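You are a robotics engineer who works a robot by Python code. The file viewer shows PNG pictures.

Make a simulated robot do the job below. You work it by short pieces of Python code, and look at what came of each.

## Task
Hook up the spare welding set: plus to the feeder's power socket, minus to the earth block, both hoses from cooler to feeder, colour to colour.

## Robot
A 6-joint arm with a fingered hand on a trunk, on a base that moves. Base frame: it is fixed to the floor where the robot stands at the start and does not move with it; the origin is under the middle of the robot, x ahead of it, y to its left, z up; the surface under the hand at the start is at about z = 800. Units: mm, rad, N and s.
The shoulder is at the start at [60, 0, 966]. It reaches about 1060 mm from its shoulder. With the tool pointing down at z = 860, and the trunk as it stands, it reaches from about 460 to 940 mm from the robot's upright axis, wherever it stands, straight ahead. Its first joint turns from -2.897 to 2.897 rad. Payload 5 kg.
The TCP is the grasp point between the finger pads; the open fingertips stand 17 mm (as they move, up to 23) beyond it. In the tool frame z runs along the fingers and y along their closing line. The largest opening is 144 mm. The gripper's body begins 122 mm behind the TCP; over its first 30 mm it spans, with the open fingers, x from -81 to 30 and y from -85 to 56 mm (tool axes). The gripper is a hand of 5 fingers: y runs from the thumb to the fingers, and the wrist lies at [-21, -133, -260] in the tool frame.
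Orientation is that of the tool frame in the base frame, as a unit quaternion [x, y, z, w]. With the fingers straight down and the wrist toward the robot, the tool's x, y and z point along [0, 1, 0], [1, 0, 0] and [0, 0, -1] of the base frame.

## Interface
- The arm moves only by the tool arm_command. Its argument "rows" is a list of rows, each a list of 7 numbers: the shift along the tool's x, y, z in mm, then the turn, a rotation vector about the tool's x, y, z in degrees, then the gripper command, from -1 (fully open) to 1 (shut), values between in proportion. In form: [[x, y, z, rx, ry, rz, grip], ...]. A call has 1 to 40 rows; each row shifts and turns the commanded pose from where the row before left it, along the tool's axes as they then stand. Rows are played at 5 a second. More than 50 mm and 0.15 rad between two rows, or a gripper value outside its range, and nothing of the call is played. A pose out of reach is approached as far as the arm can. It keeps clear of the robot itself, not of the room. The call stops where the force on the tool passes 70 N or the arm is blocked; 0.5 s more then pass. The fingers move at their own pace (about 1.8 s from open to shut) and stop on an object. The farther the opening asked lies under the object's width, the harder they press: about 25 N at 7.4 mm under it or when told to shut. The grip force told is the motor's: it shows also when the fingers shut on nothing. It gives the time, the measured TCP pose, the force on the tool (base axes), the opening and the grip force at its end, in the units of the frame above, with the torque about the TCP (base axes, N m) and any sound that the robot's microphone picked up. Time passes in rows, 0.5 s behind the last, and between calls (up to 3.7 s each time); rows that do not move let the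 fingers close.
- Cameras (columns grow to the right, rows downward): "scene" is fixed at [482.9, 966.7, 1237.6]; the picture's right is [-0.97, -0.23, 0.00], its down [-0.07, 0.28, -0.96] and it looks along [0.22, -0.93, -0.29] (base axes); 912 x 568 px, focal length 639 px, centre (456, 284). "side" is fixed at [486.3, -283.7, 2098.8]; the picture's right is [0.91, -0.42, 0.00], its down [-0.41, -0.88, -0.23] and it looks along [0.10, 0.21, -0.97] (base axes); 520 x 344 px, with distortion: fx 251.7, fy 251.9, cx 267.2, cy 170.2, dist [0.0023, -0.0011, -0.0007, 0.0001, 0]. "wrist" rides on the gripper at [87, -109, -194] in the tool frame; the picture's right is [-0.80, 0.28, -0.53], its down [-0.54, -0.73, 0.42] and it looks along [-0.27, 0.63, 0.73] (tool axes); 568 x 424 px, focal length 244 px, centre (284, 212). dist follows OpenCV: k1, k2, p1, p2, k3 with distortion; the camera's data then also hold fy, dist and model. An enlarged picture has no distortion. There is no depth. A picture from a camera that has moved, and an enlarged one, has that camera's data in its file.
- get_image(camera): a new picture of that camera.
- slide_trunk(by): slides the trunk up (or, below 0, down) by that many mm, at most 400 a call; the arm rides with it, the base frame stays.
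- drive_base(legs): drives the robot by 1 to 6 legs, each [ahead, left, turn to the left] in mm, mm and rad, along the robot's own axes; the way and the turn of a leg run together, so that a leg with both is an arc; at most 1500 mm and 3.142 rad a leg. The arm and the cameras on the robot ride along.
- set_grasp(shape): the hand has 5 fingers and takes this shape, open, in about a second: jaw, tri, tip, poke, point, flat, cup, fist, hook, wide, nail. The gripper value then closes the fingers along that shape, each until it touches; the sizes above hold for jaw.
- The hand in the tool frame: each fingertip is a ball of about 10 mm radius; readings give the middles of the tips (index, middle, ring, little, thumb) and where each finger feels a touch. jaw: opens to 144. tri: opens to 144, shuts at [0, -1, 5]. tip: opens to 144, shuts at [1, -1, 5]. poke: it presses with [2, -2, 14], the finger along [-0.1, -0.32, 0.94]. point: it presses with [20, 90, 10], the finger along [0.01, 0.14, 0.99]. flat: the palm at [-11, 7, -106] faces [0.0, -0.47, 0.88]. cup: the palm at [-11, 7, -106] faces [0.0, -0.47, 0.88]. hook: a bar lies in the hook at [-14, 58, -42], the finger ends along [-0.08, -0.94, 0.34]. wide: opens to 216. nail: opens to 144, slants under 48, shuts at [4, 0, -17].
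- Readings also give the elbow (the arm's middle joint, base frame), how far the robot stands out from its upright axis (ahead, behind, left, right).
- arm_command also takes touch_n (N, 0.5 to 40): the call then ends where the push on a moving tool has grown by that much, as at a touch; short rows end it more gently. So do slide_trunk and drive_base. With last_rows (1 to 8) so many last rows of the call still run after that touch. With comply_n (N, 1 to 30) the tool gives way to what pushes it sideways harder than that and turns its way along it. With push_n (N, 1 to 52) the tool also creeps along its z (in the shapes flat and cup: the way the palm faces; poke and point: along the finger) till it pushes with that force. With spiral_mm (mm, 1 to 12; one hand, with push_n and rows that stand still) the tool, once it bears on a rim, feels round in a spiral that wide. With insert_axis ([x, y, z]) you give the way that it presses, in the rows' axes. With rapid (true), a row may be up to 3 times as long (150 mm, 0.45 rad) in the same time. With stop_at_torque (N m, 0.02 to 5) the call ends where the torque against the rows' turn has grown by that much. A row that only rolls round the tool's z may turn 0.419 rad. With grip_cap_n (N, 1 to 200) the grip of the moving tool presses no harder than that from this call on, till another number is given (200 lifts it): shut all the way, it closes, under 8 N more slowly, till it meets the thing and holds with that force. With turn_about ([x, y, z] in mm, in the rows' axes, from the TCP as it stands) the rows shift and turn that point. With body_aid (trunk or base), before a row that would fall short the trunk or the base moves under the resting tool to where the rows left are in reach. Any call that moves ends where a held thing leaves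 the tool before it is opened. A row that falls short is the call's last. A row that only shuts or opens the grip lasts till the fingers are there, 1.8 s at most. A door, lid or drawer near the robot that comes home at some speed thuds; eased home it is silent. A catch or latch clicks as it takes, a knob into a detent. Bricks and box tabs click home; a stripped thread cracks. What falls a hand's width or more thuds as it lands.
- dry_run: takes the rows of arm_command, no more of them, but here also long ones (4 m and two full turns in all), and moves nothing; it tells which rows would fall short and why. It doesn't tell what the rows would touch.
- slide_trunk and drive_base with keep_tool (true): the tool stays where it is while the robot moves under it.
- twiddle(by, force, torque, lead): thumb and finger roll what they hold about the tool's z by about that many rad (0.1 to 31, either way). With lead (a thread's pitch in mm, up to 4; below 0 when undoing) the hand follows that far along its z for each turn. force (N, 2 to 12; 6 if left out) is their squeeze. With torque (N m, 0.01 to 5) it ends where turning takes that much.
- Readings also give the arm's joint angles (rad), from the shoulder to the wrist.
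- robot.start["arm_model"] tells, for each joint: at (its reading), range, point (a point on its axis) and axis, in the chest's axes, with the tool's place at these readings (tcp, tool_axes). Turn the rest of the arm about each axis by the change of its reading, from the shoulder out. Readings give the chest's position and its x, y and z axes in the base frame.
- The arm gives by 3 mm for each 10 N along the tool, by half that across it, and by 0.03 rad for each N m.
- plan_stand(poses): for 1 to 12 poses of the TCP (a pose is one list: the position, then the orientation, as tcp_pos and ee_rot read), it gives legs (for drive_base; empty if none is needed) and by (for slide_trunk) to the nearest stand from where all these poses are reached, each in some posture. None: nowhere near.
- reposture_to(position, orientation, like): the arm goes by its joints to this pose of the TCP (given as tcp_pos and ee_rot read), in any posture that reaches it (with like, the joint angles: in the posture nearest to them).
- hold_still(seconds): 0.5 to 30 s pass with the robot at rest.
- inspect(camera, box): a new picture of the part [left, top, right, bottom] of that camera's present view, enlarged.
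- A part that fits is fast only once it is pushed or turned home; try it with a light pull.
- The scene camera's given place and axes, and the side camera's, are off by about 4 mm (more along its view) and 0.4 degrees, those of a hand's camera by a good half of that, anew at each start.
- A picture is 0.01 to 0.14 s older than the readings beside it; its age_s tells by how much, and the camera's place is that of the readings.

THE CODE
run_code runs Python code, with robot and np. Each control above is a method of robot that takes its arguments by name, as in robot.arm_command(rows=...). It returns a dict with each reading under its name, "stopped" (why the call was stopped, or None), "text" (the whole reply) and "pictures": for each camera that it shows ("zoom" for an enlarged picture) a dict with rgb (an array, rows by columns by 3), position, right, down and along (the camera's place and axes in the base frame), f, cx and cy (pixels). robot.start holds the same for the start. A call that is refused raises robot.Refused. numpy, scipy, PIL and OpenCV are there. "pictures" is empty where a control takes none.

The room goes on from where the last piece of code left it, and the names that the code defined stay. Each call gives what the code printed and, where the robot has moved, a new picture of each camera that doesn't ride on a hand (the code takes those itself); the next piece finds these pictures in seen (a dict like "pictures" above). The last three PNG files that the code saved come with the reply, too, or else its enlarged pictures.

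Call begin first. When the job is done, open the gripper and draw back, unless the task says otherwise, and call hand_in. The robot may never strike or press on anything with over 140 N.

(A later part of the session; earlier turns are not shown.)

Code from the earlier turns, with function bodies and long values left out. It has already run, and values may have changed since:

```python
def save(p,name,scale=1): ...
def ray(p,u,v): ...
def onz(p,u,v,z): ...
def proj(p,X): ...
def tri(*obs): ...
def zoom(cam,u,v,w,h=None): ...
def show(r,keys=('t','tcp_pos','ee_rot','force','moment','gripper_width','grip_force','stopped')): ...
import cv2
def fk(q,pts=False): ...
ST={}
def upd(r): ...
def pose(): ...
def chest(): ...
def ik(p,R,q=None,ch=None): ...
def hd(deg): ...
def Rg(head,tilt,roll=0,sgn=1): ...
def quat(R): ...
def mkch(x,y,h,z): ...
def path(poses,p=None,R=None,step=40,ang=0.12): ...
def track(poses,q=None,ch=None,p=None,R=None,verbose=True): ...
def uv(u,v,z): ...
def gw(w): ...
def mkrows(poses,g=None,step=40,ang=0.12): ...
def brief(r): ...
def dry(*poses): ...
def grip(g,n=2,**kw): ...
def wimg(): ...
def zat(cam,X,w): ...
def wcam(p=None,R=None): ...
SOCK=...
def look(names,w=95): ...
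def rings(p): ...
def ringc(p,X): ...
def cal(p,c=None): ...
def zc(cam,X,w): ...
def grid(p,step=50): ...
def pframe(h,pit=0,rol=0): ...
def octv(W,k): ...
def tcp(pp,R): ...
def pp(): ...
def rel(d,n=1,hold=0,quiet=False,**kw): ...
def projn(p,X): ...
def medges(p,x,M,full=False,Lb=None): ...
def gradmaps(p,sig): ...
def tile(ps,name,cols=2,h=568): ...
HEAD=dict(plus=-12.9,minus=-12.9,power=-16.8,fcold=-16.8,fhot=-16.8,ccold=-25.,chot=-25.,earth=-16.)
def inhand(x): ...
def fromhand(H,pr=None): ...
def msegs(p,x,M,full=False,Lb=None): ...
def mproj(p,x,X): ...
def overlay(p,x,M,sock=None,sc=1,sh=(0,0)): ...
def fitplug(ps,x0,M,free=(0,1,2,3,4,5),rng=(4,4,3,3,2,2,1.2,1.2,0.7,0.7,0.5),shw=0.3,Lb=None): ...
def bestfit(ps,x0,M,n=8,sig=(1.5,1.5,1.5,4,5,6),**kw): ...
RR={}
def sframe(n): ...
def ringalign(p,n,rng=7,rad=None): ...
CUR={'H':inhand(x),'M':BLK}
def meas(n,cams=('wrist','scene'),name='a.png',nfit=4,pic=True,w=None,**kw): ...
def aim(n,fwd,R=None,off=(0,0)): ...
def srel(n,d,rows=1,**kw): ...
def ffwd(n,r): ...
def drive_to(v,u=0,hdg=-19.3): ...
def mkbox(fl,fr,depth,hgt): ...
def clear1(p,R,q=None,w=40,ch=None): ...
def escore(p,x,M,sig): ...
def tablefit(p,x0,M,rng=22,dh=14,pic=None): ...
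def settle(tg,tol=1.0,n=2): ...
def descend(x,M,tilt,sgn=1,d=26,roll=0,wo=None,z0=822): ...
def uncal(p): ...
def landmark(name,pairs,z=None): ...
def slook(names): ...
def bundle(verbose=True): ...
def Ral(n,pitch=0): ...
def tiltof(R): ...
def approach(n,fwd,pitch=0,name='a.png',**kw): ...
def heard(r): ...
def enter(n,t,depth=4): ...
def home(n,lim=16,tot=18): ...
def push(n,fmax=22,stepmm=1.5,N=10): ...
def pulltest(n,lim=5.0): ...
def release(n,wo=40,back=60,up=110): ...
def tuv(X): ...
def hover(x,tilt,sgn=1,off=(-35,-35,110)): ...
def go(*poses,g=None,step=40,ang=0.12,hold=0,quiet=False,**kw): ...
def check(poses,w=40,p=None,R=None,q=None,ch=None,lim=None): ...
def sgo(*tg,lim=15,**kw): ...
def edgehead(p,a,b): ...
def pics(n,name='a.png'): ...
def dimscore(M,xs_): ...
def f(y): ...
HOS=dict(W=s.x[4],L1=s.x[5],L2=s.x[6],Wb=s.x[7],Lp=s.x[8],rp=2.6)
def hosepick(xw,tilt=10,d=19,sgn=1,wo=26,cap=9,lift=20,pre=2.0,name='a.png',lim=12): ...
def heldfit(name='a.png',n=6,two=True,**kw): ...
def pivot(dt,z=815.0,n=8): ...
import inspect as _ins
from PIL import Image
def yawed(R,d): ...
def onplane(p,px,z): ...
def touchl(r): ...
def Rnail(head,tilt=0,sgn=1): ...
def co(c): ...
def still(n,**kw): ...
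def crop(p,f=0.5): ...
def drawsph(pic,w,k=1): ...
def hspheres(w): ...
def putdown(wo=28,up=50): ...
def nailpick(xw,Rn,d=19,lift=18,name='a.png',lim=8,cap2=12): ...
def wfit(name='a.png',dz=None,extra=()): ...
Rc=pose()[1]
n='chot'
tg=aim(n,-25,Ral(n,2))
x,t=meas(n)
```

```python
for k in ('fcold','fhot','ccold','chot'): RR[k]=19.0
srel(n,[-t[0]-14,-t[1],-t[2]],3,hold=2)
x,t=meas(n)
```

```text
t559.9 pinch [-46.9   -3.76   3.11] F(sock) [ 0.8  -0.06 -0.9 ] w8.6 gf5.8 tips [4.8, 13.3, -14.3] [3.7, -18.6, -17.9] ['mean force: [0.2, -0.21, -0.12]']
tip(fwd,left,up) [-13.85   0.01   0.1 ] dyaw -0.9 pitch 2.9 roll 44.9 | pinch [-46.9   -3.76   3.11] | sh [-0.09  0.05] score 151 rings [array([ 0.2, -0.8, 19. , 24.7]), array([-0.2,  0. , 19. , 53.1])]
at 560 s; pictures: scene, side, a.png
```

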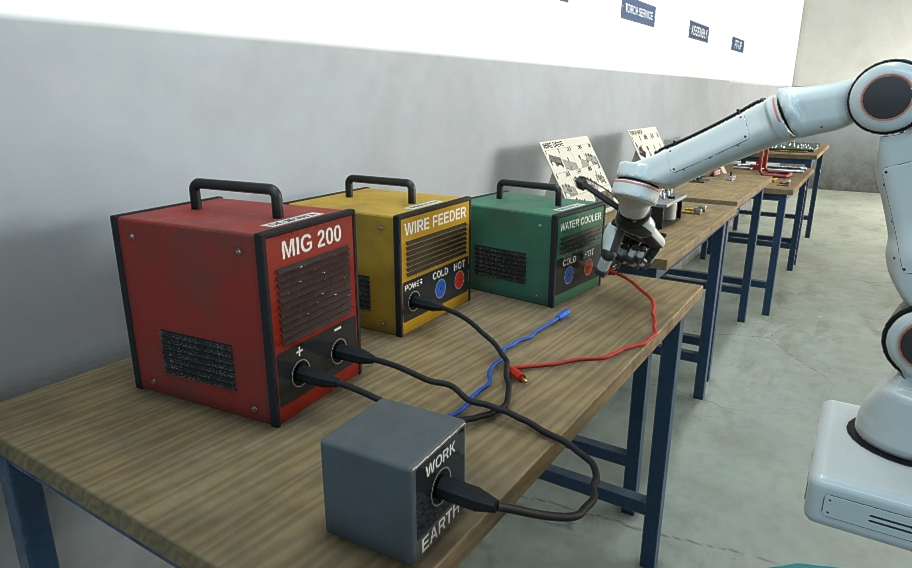

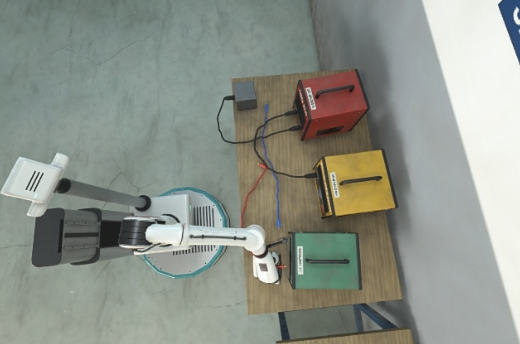

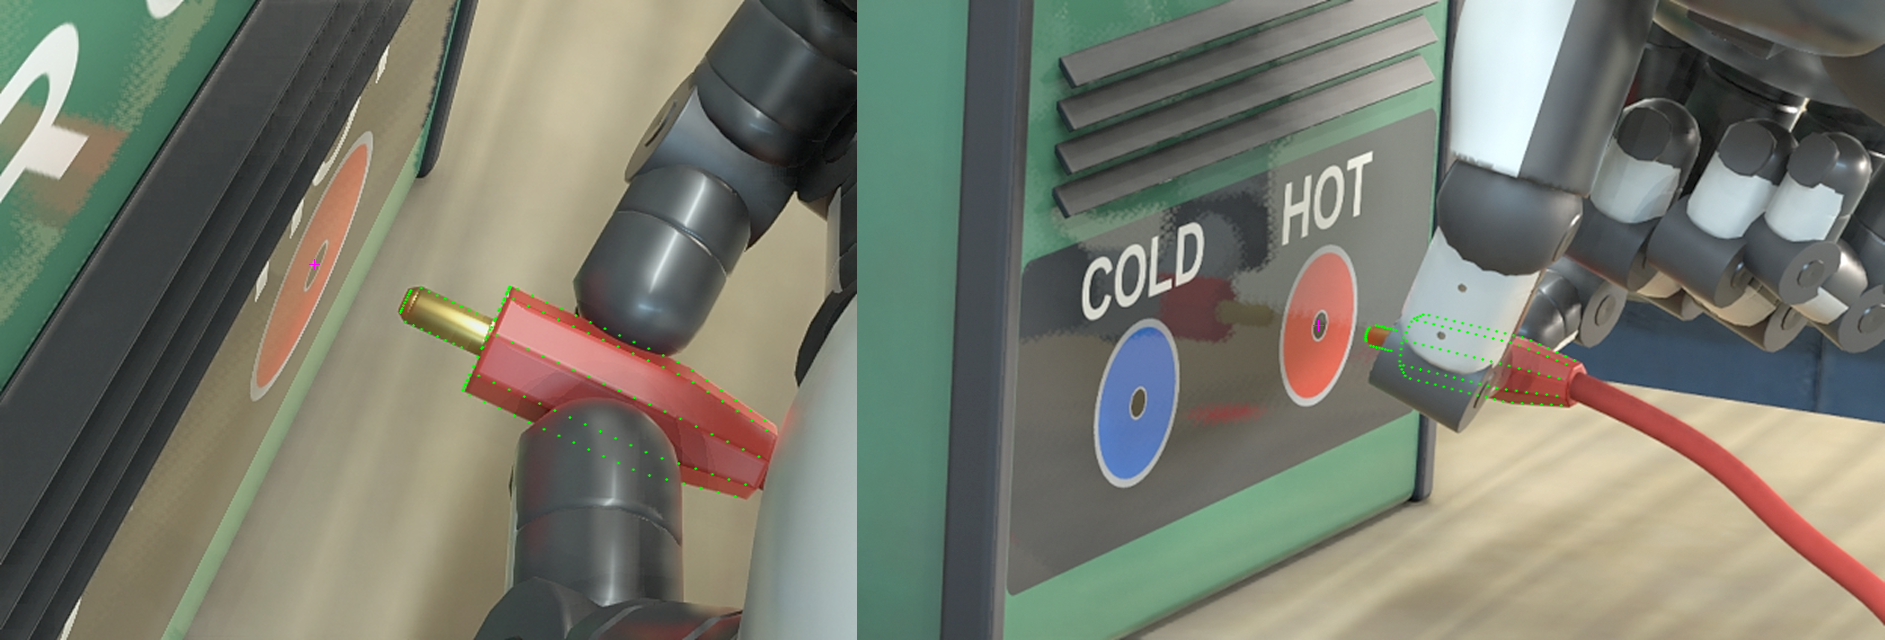

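```python
srel(n,[-t[0]-3.5,0,0],4,hold=1)
r=srel(n,[11,0,0],10,touch_n=3)
print(touchl(r));pics(n)
```

```text
t561.0 pinch [-36.83  -2.71   2.62] F(sock) [ 0.08 -0.63 -0.4 ] w8.6 gf6.6 tips [4.8, 13.3, -14.3] [3.7, -18.6, -17.9] []
t563.3 pinch [-28.37  -3.08   2.91] F(sock) [-0.01 -0.45 -0.1 ] w8.2 gf8.4 tips [4.3, 13.7, -16.5] [4.4, -18.1, -17.5] ["stopped in row 9: the force on the tool changed by as much as was asked; the commanded pose now lies on the row's line, as far along as the tool got"]
['touch: [[4.8, 5.0, -15.3], -, -, -, [2.4, -9.6, -14.5]]']
at 563 s; pictures: scene, side, a.png
```

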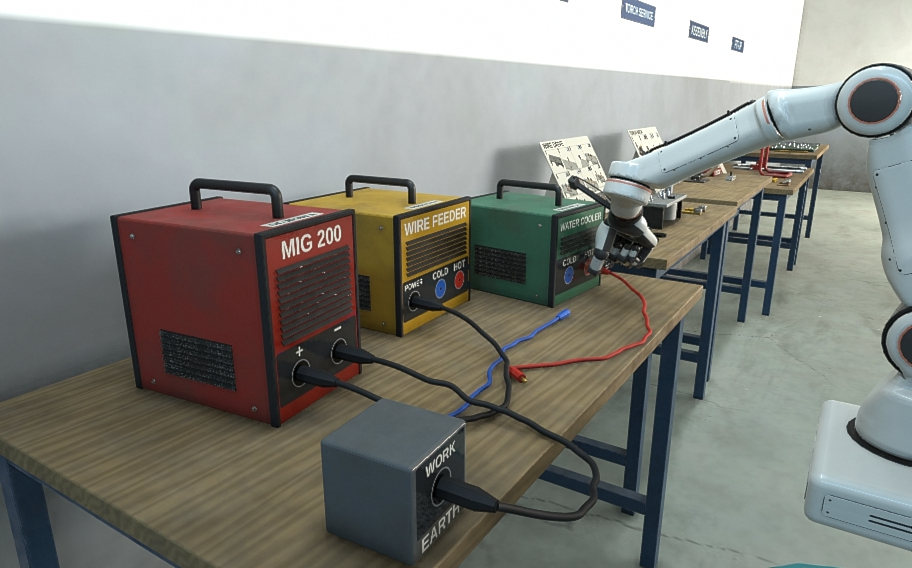

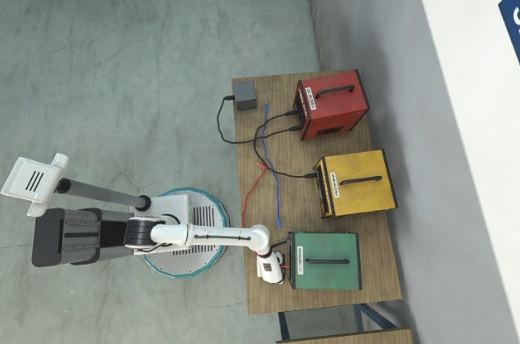

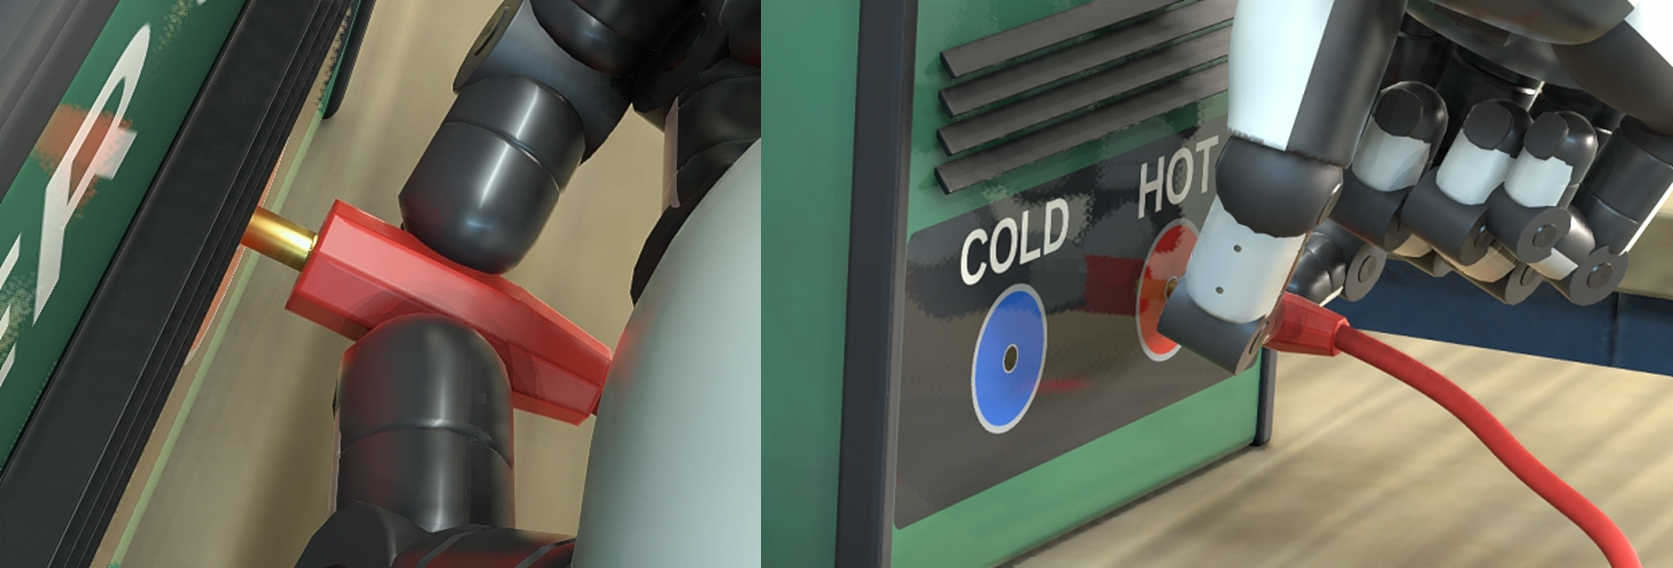

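```python
ok=push(n,fmax=9,stepmm=1.5,N=6);print(ok,touchl(ST['last']));pics(n)
```

```text
t564.3 pinch [-28.27  -2.59   2.61] F(sock) [-3.13  0.05  0.1 ] w8.0 gf14.2 tips [5.5, 12.3, -15.2] [2.8, -17.6, -18.3] ['mean force: [-2.44, 1.49, -0.31]']
t565.0 pinch [-28.74  -4.15   3.71] F(sock) [-5.37 -0.36  0.5 ] w7.3 gf13.7 tips [5.5, 12.3, -15.2] [2.8, -17.6, -18.3] ['mean force: [-5.29, 2.18, -0.08]']
t565.7 pinch [-26.93  -3.61   2.91] F(sock) [-6.04 -0.13  0.3 ] w7.0 gf14.5 tips [5.5, 12.3, -15.2] [2.8, -17.6, -18.3] ['mean force: [-5.8, 2.11, 0.35]']
t566.4 pinch [-25.62  -2.64   4.71] F(sock) [-7.02 -0.15  1.8 ] w7.0 gf13.9 tips [5.5, 12.3, -15.2] [2.8, -17.6, -18.3] ['mean force: [-6.76, 2.36, 0.58]']
t567.1 pinch [-24.33  -2.99   3.71] F(sock) [-11.47  -1.07   1.4 ] w7.1 gf14.0 tips [5.5, 12.3, -15.2] [2.9, -15.4, -17.3] ['mean force: [-10.29, 5.31, 2.27]']
False ['touch: [[2.7, 5.0, -13.6], -, -, -, [1.2, -8.9, -12.6]]']
at 567 s; pictures: scene, side, a.png
```

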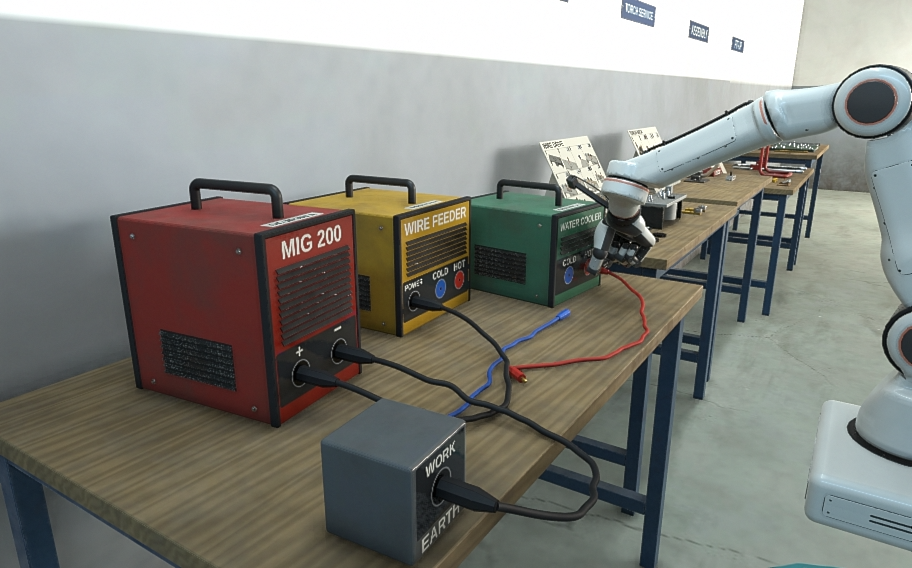

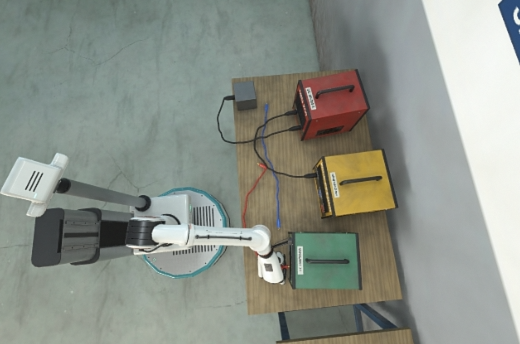

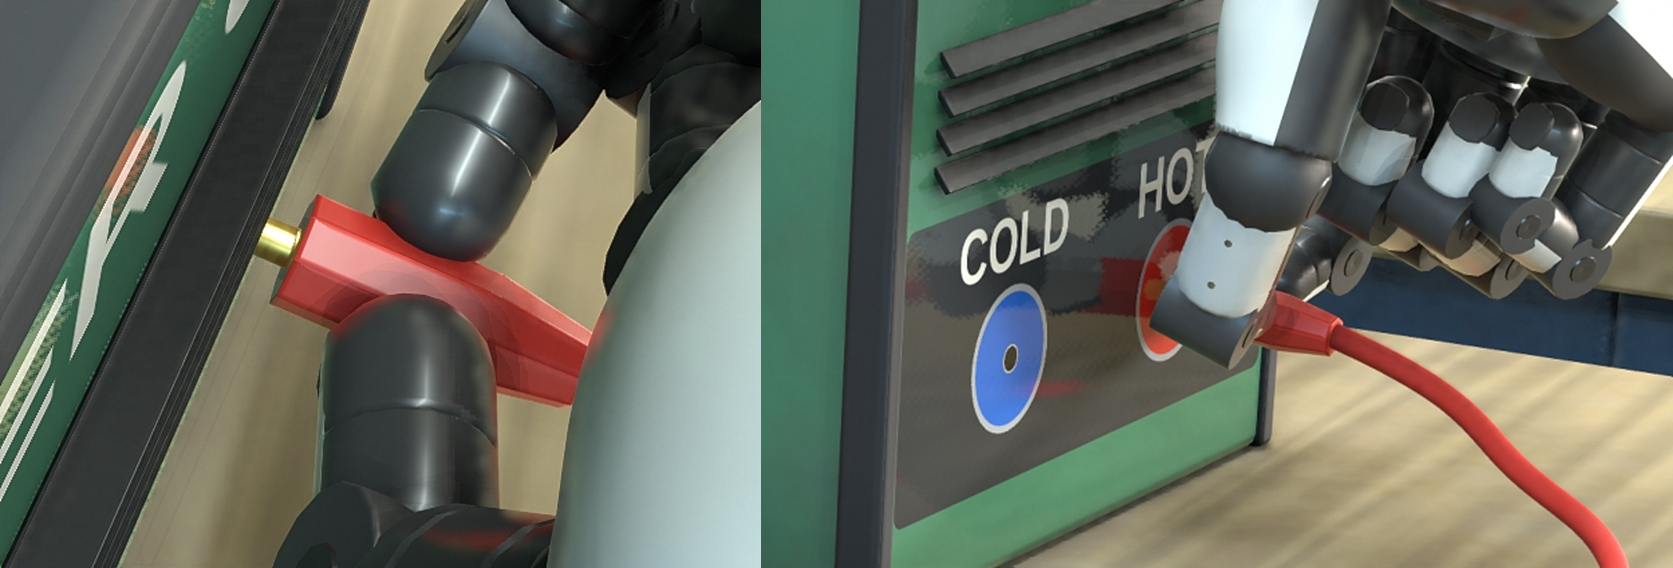

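```python
def depthpic(n,M=HOS,name='a.png',cam='scene',w=110,gaps=(0,)):
    S=SOCK[n];F=sframe(n);p=zc(cam,S-25*hd(HEAD[n]),w)
    if cam!='side':
        try: p=ringalign(p,n,rng=2)
        except Exception: pass
    best=[]
    for g in np.arange(-2,13,0.25):
        sc=[]
        for roll in range(0,60,10):
            x=np.r_[S-g*hd(HEAD[n]),HEAD[n],0,roll]
            o=fitplug([p],x,M,free=(),rng=()) if False else None
        best.append(g)
    k=3;c=projn(p,(S-25*hd(HEAD[n]))[None])[0];x0,y0=int(c[0]-170),int(c[1]-110)
    im=cv2.resize(p['rgb'][y0:y0+220,x0:x0+340],None,fx=k*1.6,fy=k*1.6,interpolation=cv2.INTER_CUBIC);k*=1.6
    for g,col in ((0,(0,255,0)),(5,(255,255,0)),(10,(0,255,255))):
        an=np.linspace(0,2*np.pi,24,endpoint=False)
        Q=projn(p,S+np.c_[0*an-g-M['L2'],M['Wb']/2*np.cos(an)*1.08,M['Wb']/2*np.sin(an)*1.08]@F.T)
        for q in Q: cv2.circle(im,(int((q[0]-x0)*k),int((q[1]-y0)*k)),2,col,-1)
    q=projn(p,S[None])[0];cv2.drawMarker(im,(int((q[0]-x0)*k),int((q[1]-y0)*k)),(255,0,255),cv2.MARKER_CROSS,14,1)
    Image.fromarray(im).save(name);print(p.get('ring'))
depthpic(n)
```

```text
(np.float64(-0.23344435715207826), np.float64(0.020923371566031912), 19.0, np.float64(30.183534622192383))
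at 567 s; pictures: a.png
```

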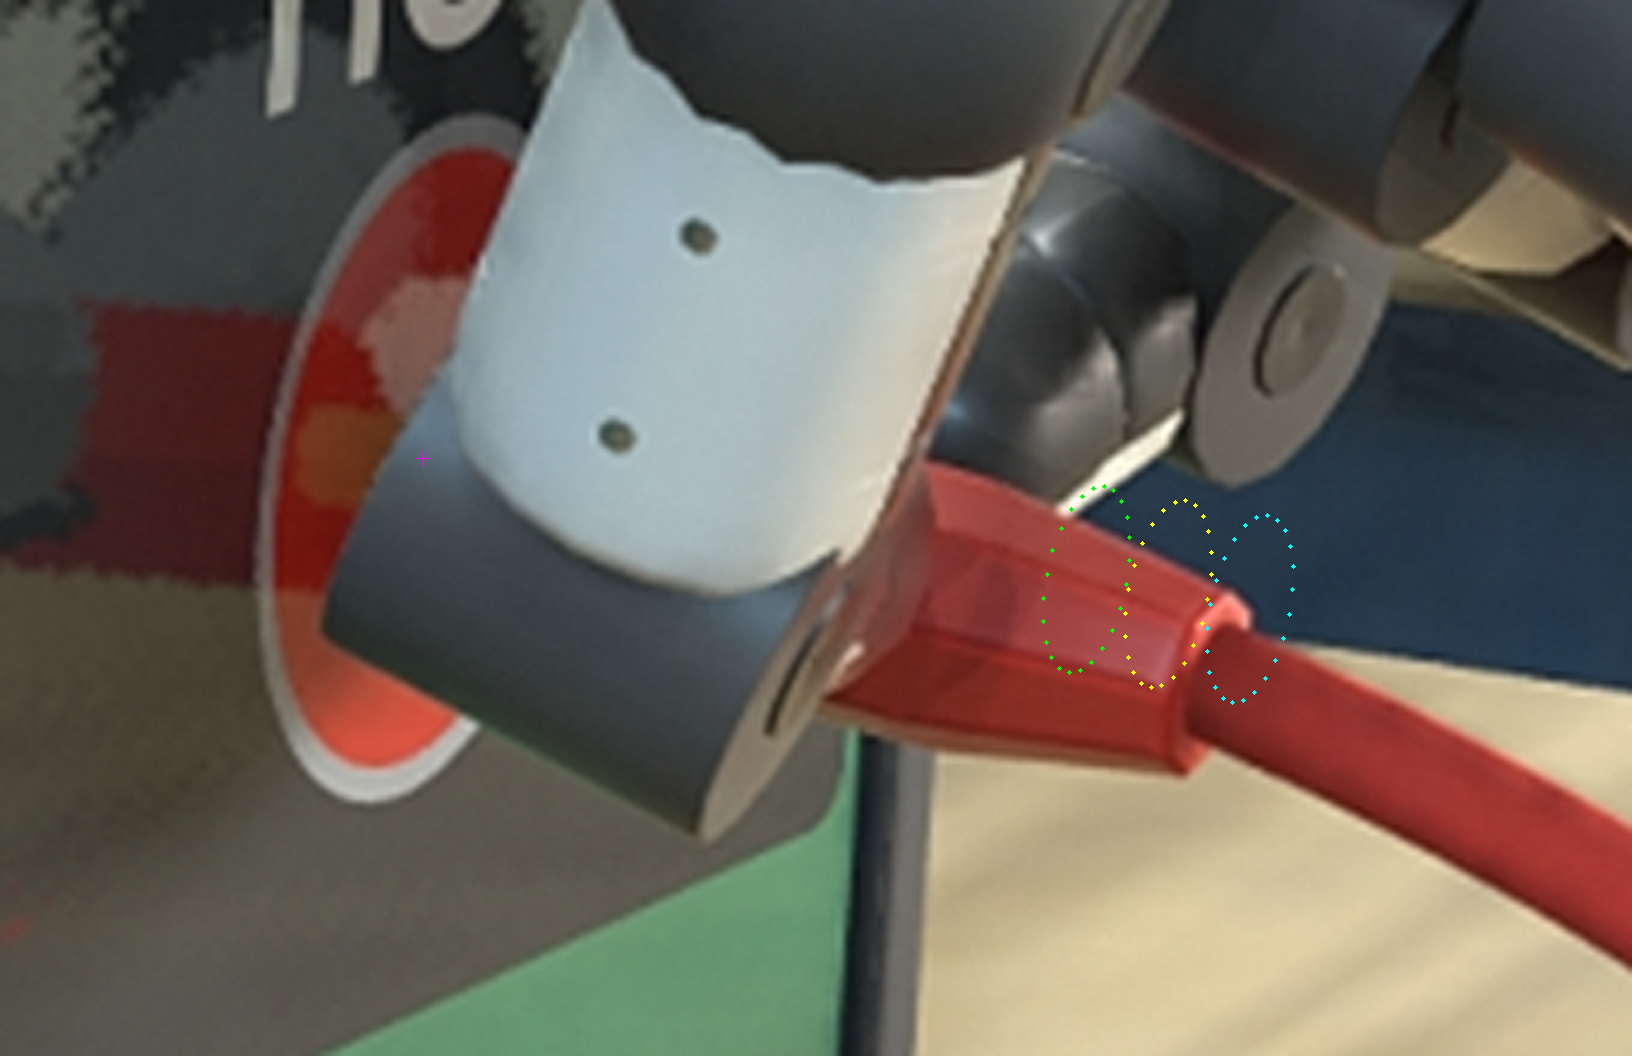

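```python
srel(n,[-2.5,0,0],2,hold=1)
r=srel(n,[0,0,3],3,hold=2);print(touchl(r))
def meas2(n,x0=None,name='b.png'):
    """plug with its pin in the hole: fit depth, yaw, pitch, roll about a tip on the socket's axis"""
    M=CUR['M'];S=SOCK[n];F=sframe(n);C=S-22*hd(HEAD[n])
    ps=[zc('wrist',C,105),ringalign(zc('scene',C,110),n,rng=1.5)]
    ps[0]=dict(ps[0]);
    best=None
    for g in (2,5,8):
        for roll in (0,20,40):
            x,sh,e=fitplug(ps,np.r_[S-g*hd(HEAD[n]),HEAD[n],2,roll],M,shw=3)
            if best is None or e>best[2]: best=(x,sh,e)
    x,sh,e=best;tip=x[:3]+pframe(*x[3:6])[:,0]*M['Lp']
    print('tip',F.T@(tip-S),'dyaw %.1f pitch %.1f roll %.0f'%(x[3]-HEAD[n],x[4],x[5]),'face-pinch',F.T@(x[:3]-pp()),'score %.0f'%e,sh.ravel())
    tile([overlay(p,x,M,S,640/p['rgb'].shape[0],s_) for p,s_ in zip(ps,sh)],name,h=640);return x
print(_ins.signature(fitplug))
x=meas2(n);depthpic(n)
```

```text
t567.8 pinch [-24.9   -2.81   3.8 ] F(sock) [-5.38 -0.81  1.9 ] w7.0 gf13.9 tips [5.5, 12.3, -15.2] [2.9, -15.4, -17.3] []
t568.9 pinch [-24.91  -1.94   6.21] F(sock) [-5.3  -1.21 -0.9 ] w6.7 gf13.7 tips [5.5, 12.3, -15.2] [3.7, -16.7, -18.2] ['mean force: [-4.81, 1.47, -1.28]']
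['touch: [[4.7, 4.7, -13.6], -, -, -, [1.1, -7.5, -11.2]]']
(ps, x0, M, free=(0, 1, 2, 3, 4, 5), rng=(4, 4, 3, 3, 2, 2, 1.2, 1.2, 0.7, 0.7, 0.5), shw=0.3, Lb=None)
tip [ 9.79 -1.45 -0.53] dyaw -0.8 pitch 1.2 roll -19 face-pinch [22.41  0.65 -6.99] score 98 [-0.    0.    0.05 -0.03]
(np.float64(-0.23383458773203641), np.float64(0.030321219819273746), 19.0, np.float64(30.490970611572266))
at 569 s; pictures: scene, side, b.png, a.png
```

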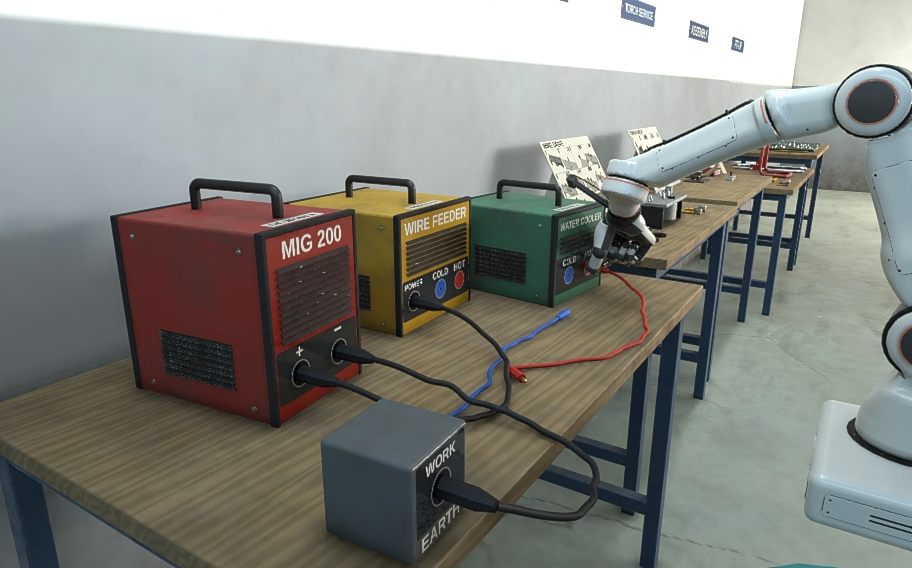

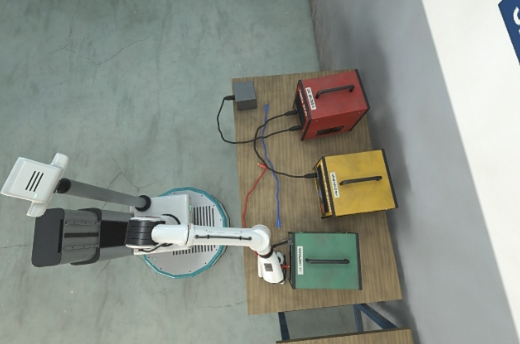

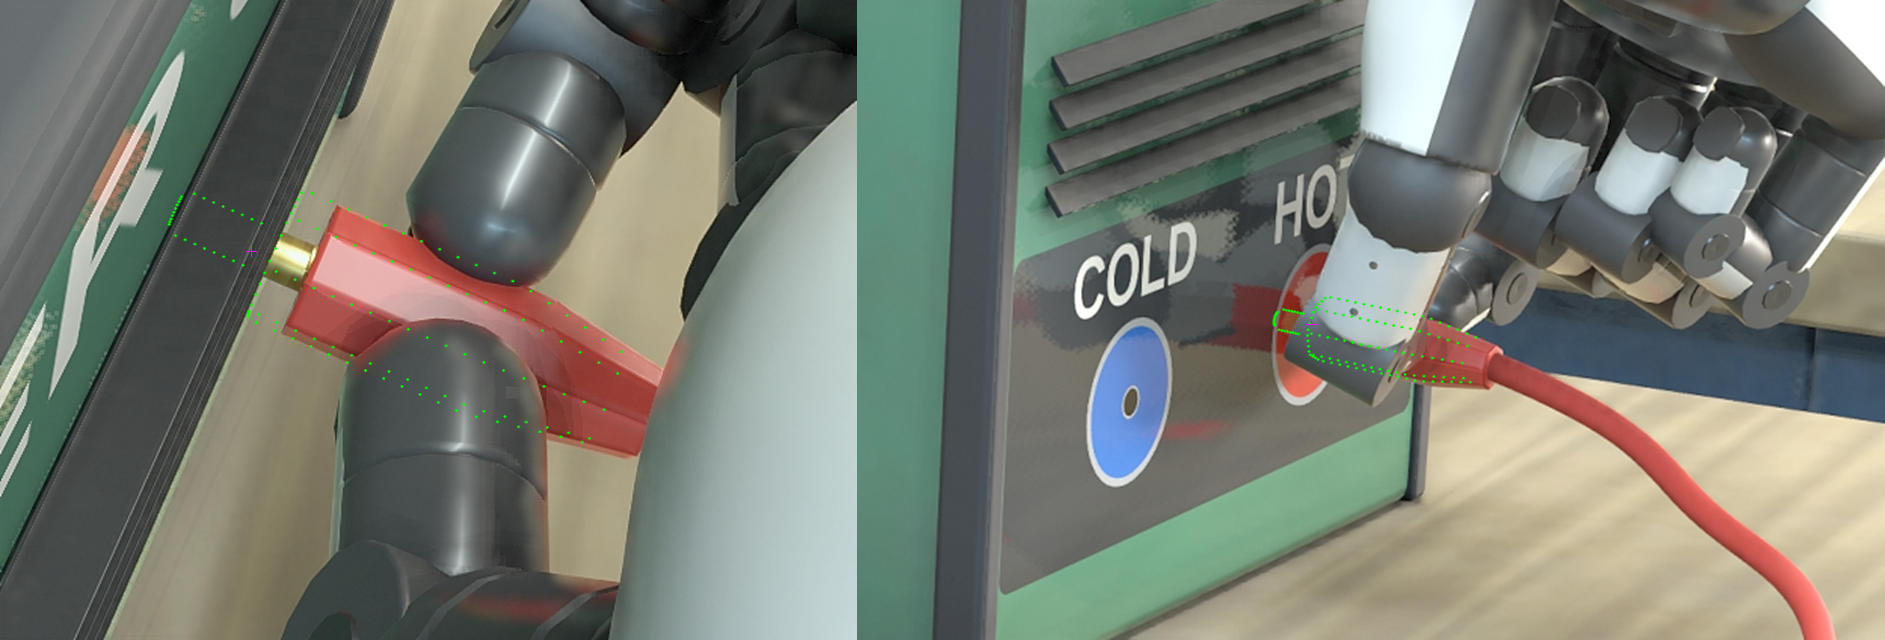

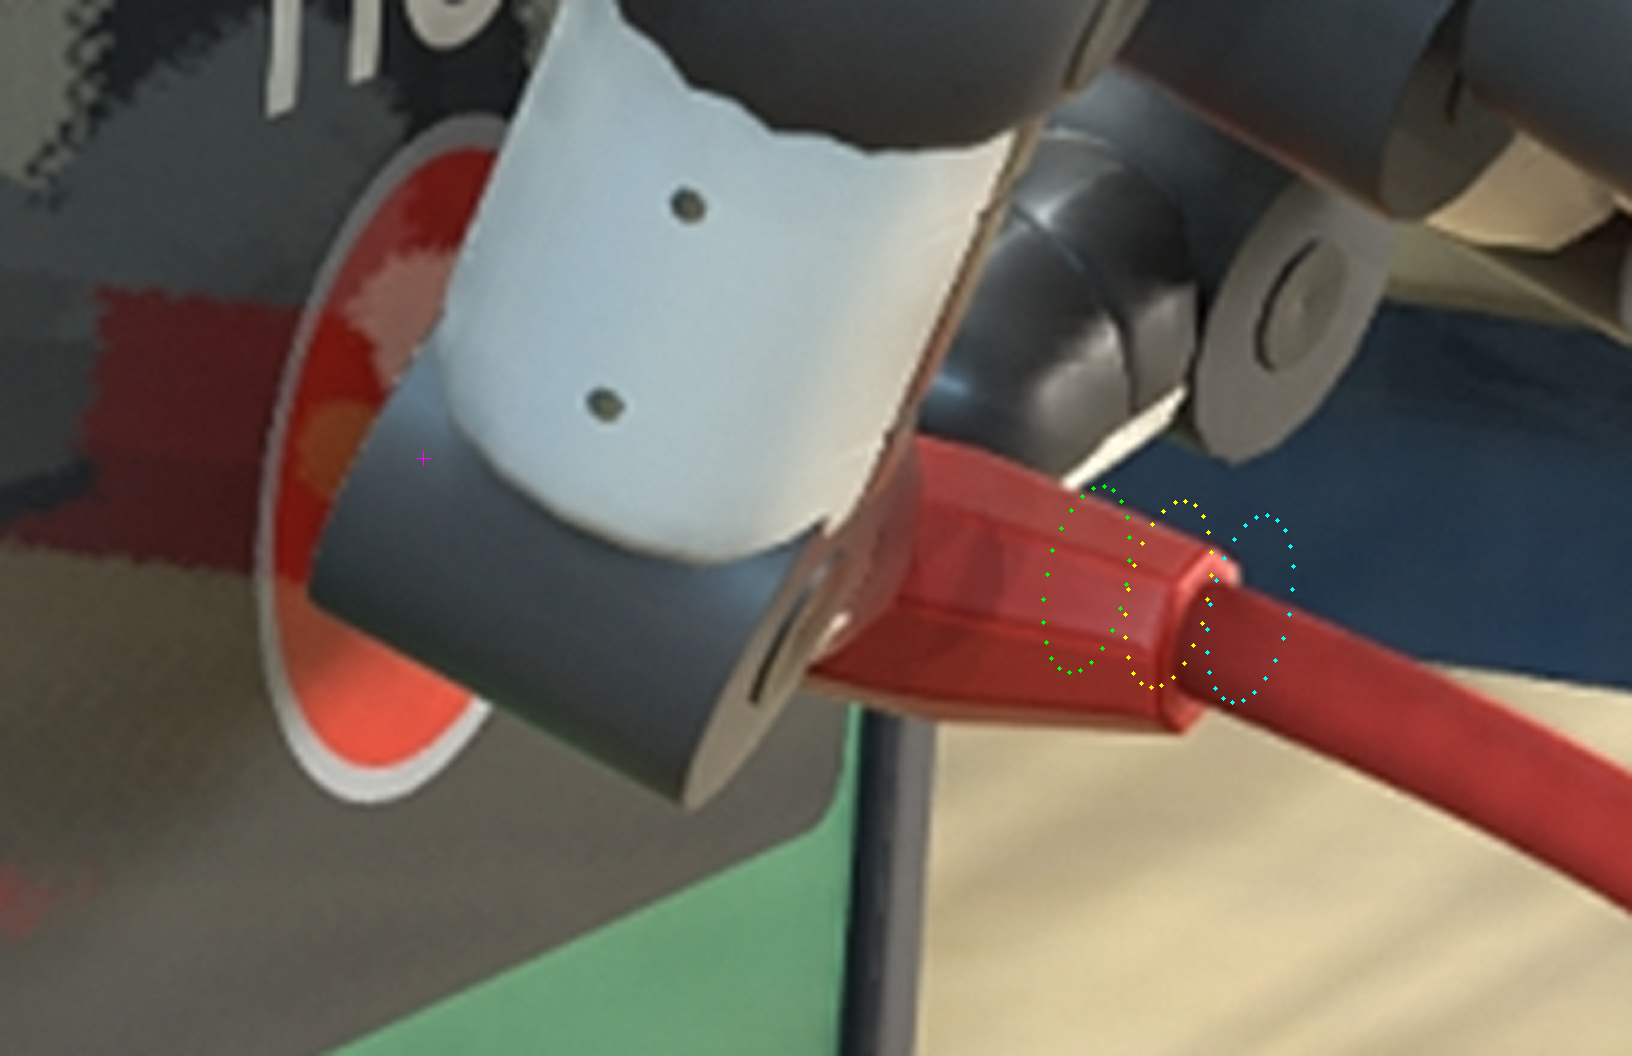

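```python
r=srel(n,[0,-0.3,2],2,hold=2);print(touchl(r))
ok=push(n,fmax=9,stepmm=1.2,N=4);print(ok,touchl(ST['last']));pics(n,'b.png');depthpic(n)
```

```text
t569.8 pinch [-25.1   -2.73   7.11] F(sock) [-4.13 -0.65 -1.9 ] w6.6 gf14.2 tips [5.5, 12.3, -15.2] [3.7, -16.7, -18.2] ['mean force: [-4.27, 1.21, -1.47]']
['touch: [[4.2, 5.6, -12.2], -, -, -, [0.9, -8.4, -10.9]]']
t570.5 pinch [-24.7   -3.1    7.01] F(sock) [-6.85 -0.29 -2.2 ] w6.4 gf14.0 tips [5.5, 12.3, -15.2] [3.7, -16.7, -18.2] ['mean force: [-5.86, 2.01, -1.52]']
t571.2 pinch [-23.95  -2.49   8.01] F(sock) [-7.26 -1.05 -1.2 ] w6.4 gf14.2 tips [5.5, 12.3, -15.2] [3.7, -16.7, -18.2] ['mean force: [-7.41, 2.4, -1.28]']
t571.9 pinch [-23.4   -2.48   8.12] F(sock) [-8.43 -1.16 -1.2 ] w6.4 gf14.5 tips [5.5, 12.3, -15.2] [2.8, -15.8, -18.6] ['mean force: [-7.82, 2.86, -1.15]']
t572.6 pinch [-22.9   -2.45   6.91] F(sock) [-10.71  -1.26  -0.9 ] w6.4 gf13.9 tips [5.5, 12.3, -15.2] [2.8, -15.8, -18.6] ['mean force: [-9.33, 3.93, -1.1]']
False ['touch: [[5.1, 5.0, -11.1], -, -, -, [3.3, -9.4, -11.1]]']
(np.float64(-0.25105801861889987), np.float64(0.14775978909650186), 19.0, np.float64(27.179054260253906))
at 573 s; pictures: scene, side, b.png, a.png
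```

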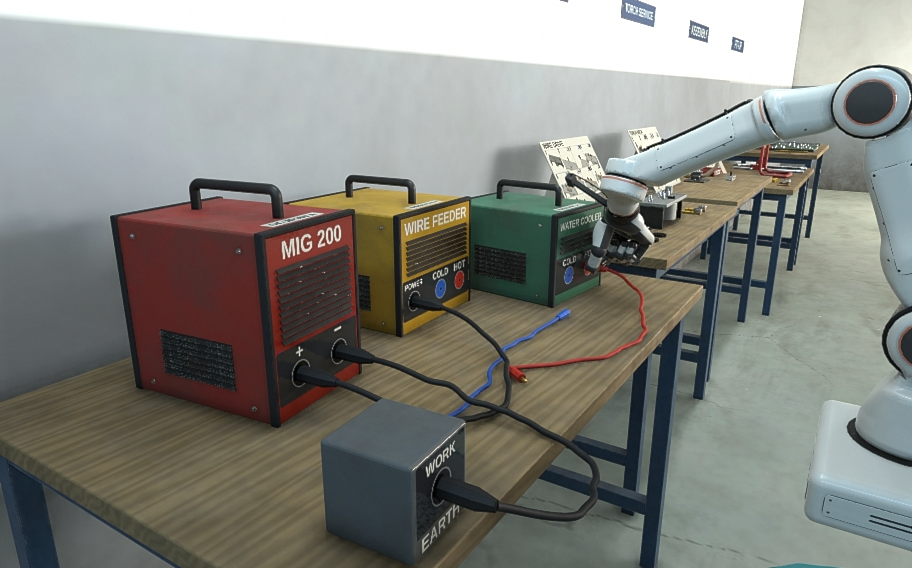

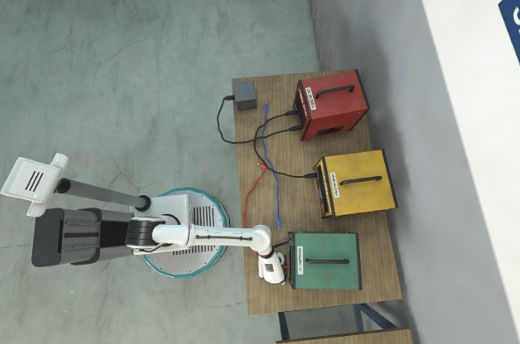

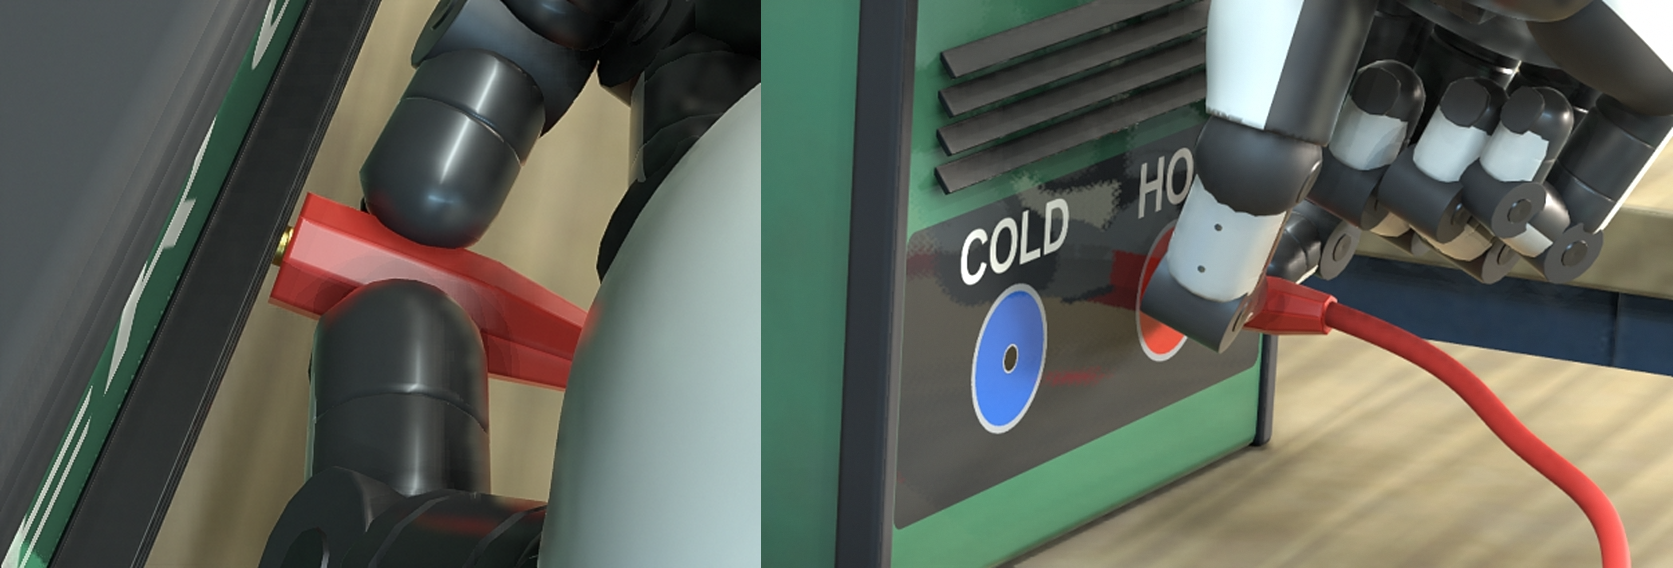

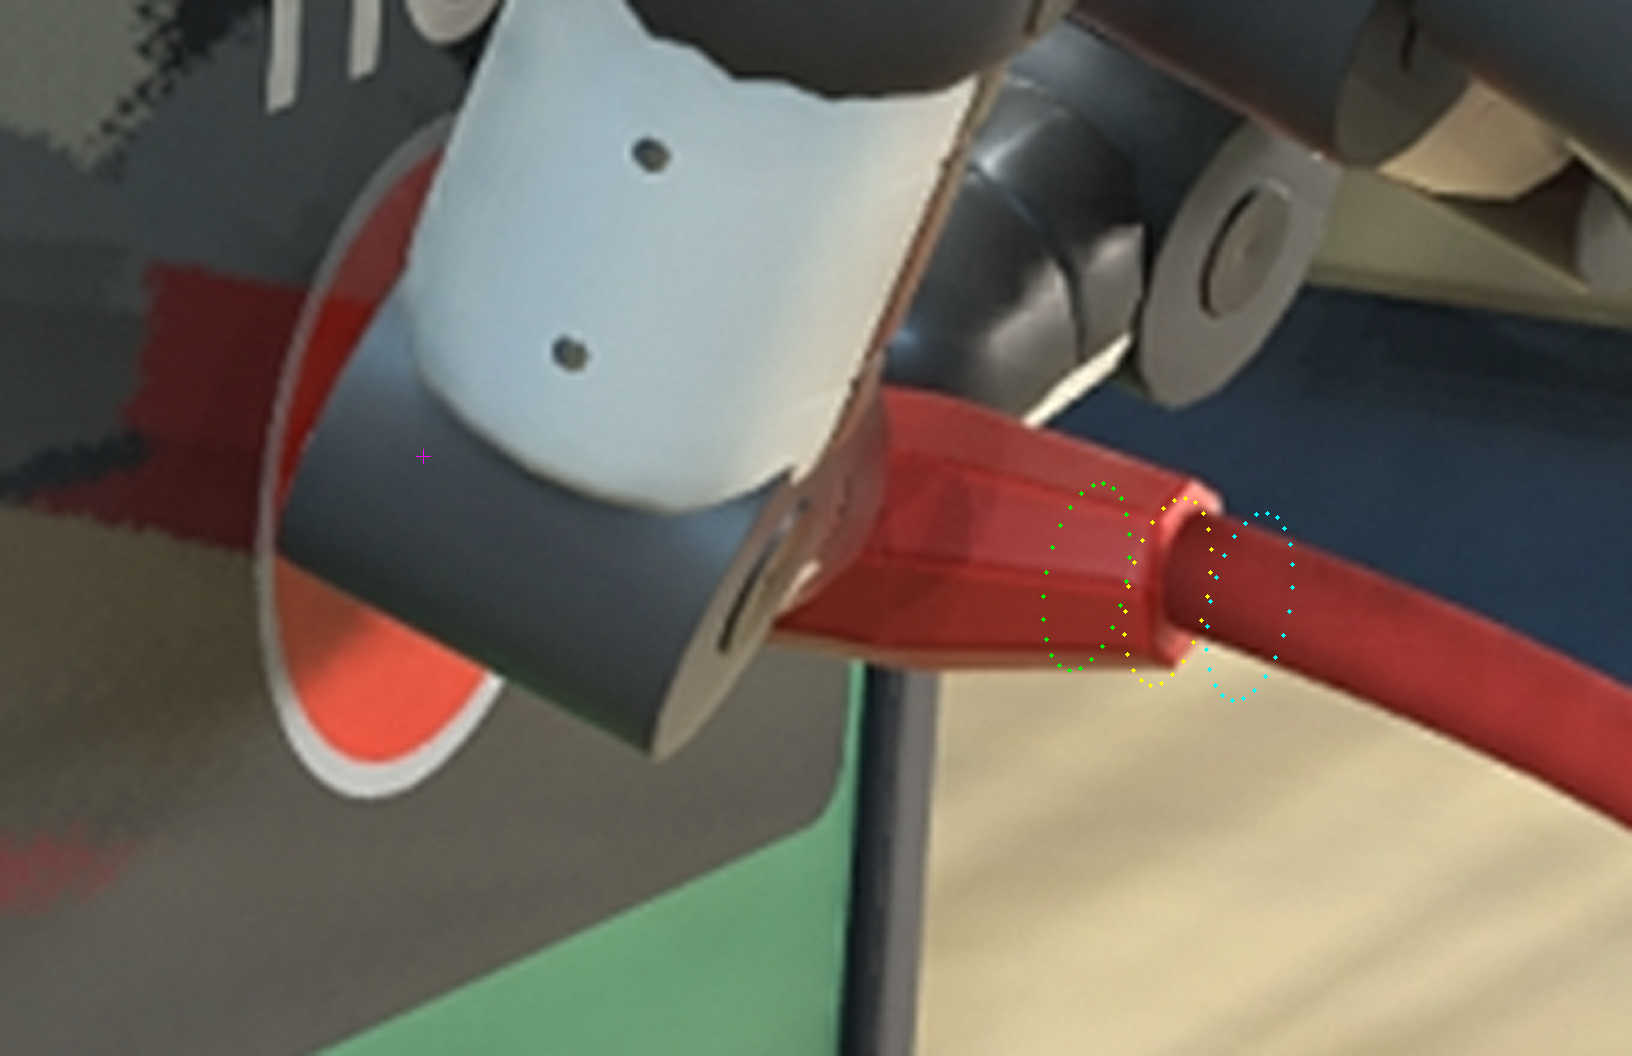

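```python
r=srel(n,[-3,0,-0.7],3,hold=3)
for i in range(3):
    r=srel(n,[-1,0,0],1,hold=3)
    if ffwd(n,r)[0]>1.5: break
print(ffwd(n,r));depthpic(n)
```

```text
t573.9 pinch [-23.25  -2.72   7.41] F(sock) [-4.06  0.38  1.  ] w6.3 gf14.3 tips [5.5, 12.3, -15.2] [3.4, -15.4, -17.8] ['mean force: [-2.93, 1.74, -0.4]']
t574.8 pinch [-23.83  -2.45   7.51] F(sock) [-0.01 -0.67  0.1 ] w6.3 gf6.4 tips [5.2, 12.1, -14.4] [4.6, -17.3, -17.8] ['mean force: [-1.0, 0.52, -0.15]']
t576.1 pinch [-24.74  -2.56   7.01] F(sock) [ 3.48 -0.32 -1.2 ] w6.3 gf13.6 tips [6.0, 12.0, -15.6] [5.1, -17.5, -18.4] ['mean force: [1.84, -0.89, -0.22]']
[ 2.04 -0.01 -0.22]
(np.float64(-0.25104910616220666), np.float64(0.10665230434733936), 19.0, np.float64(26.845266342163086))
at 576 s; pictures: scene, side, a.png
```

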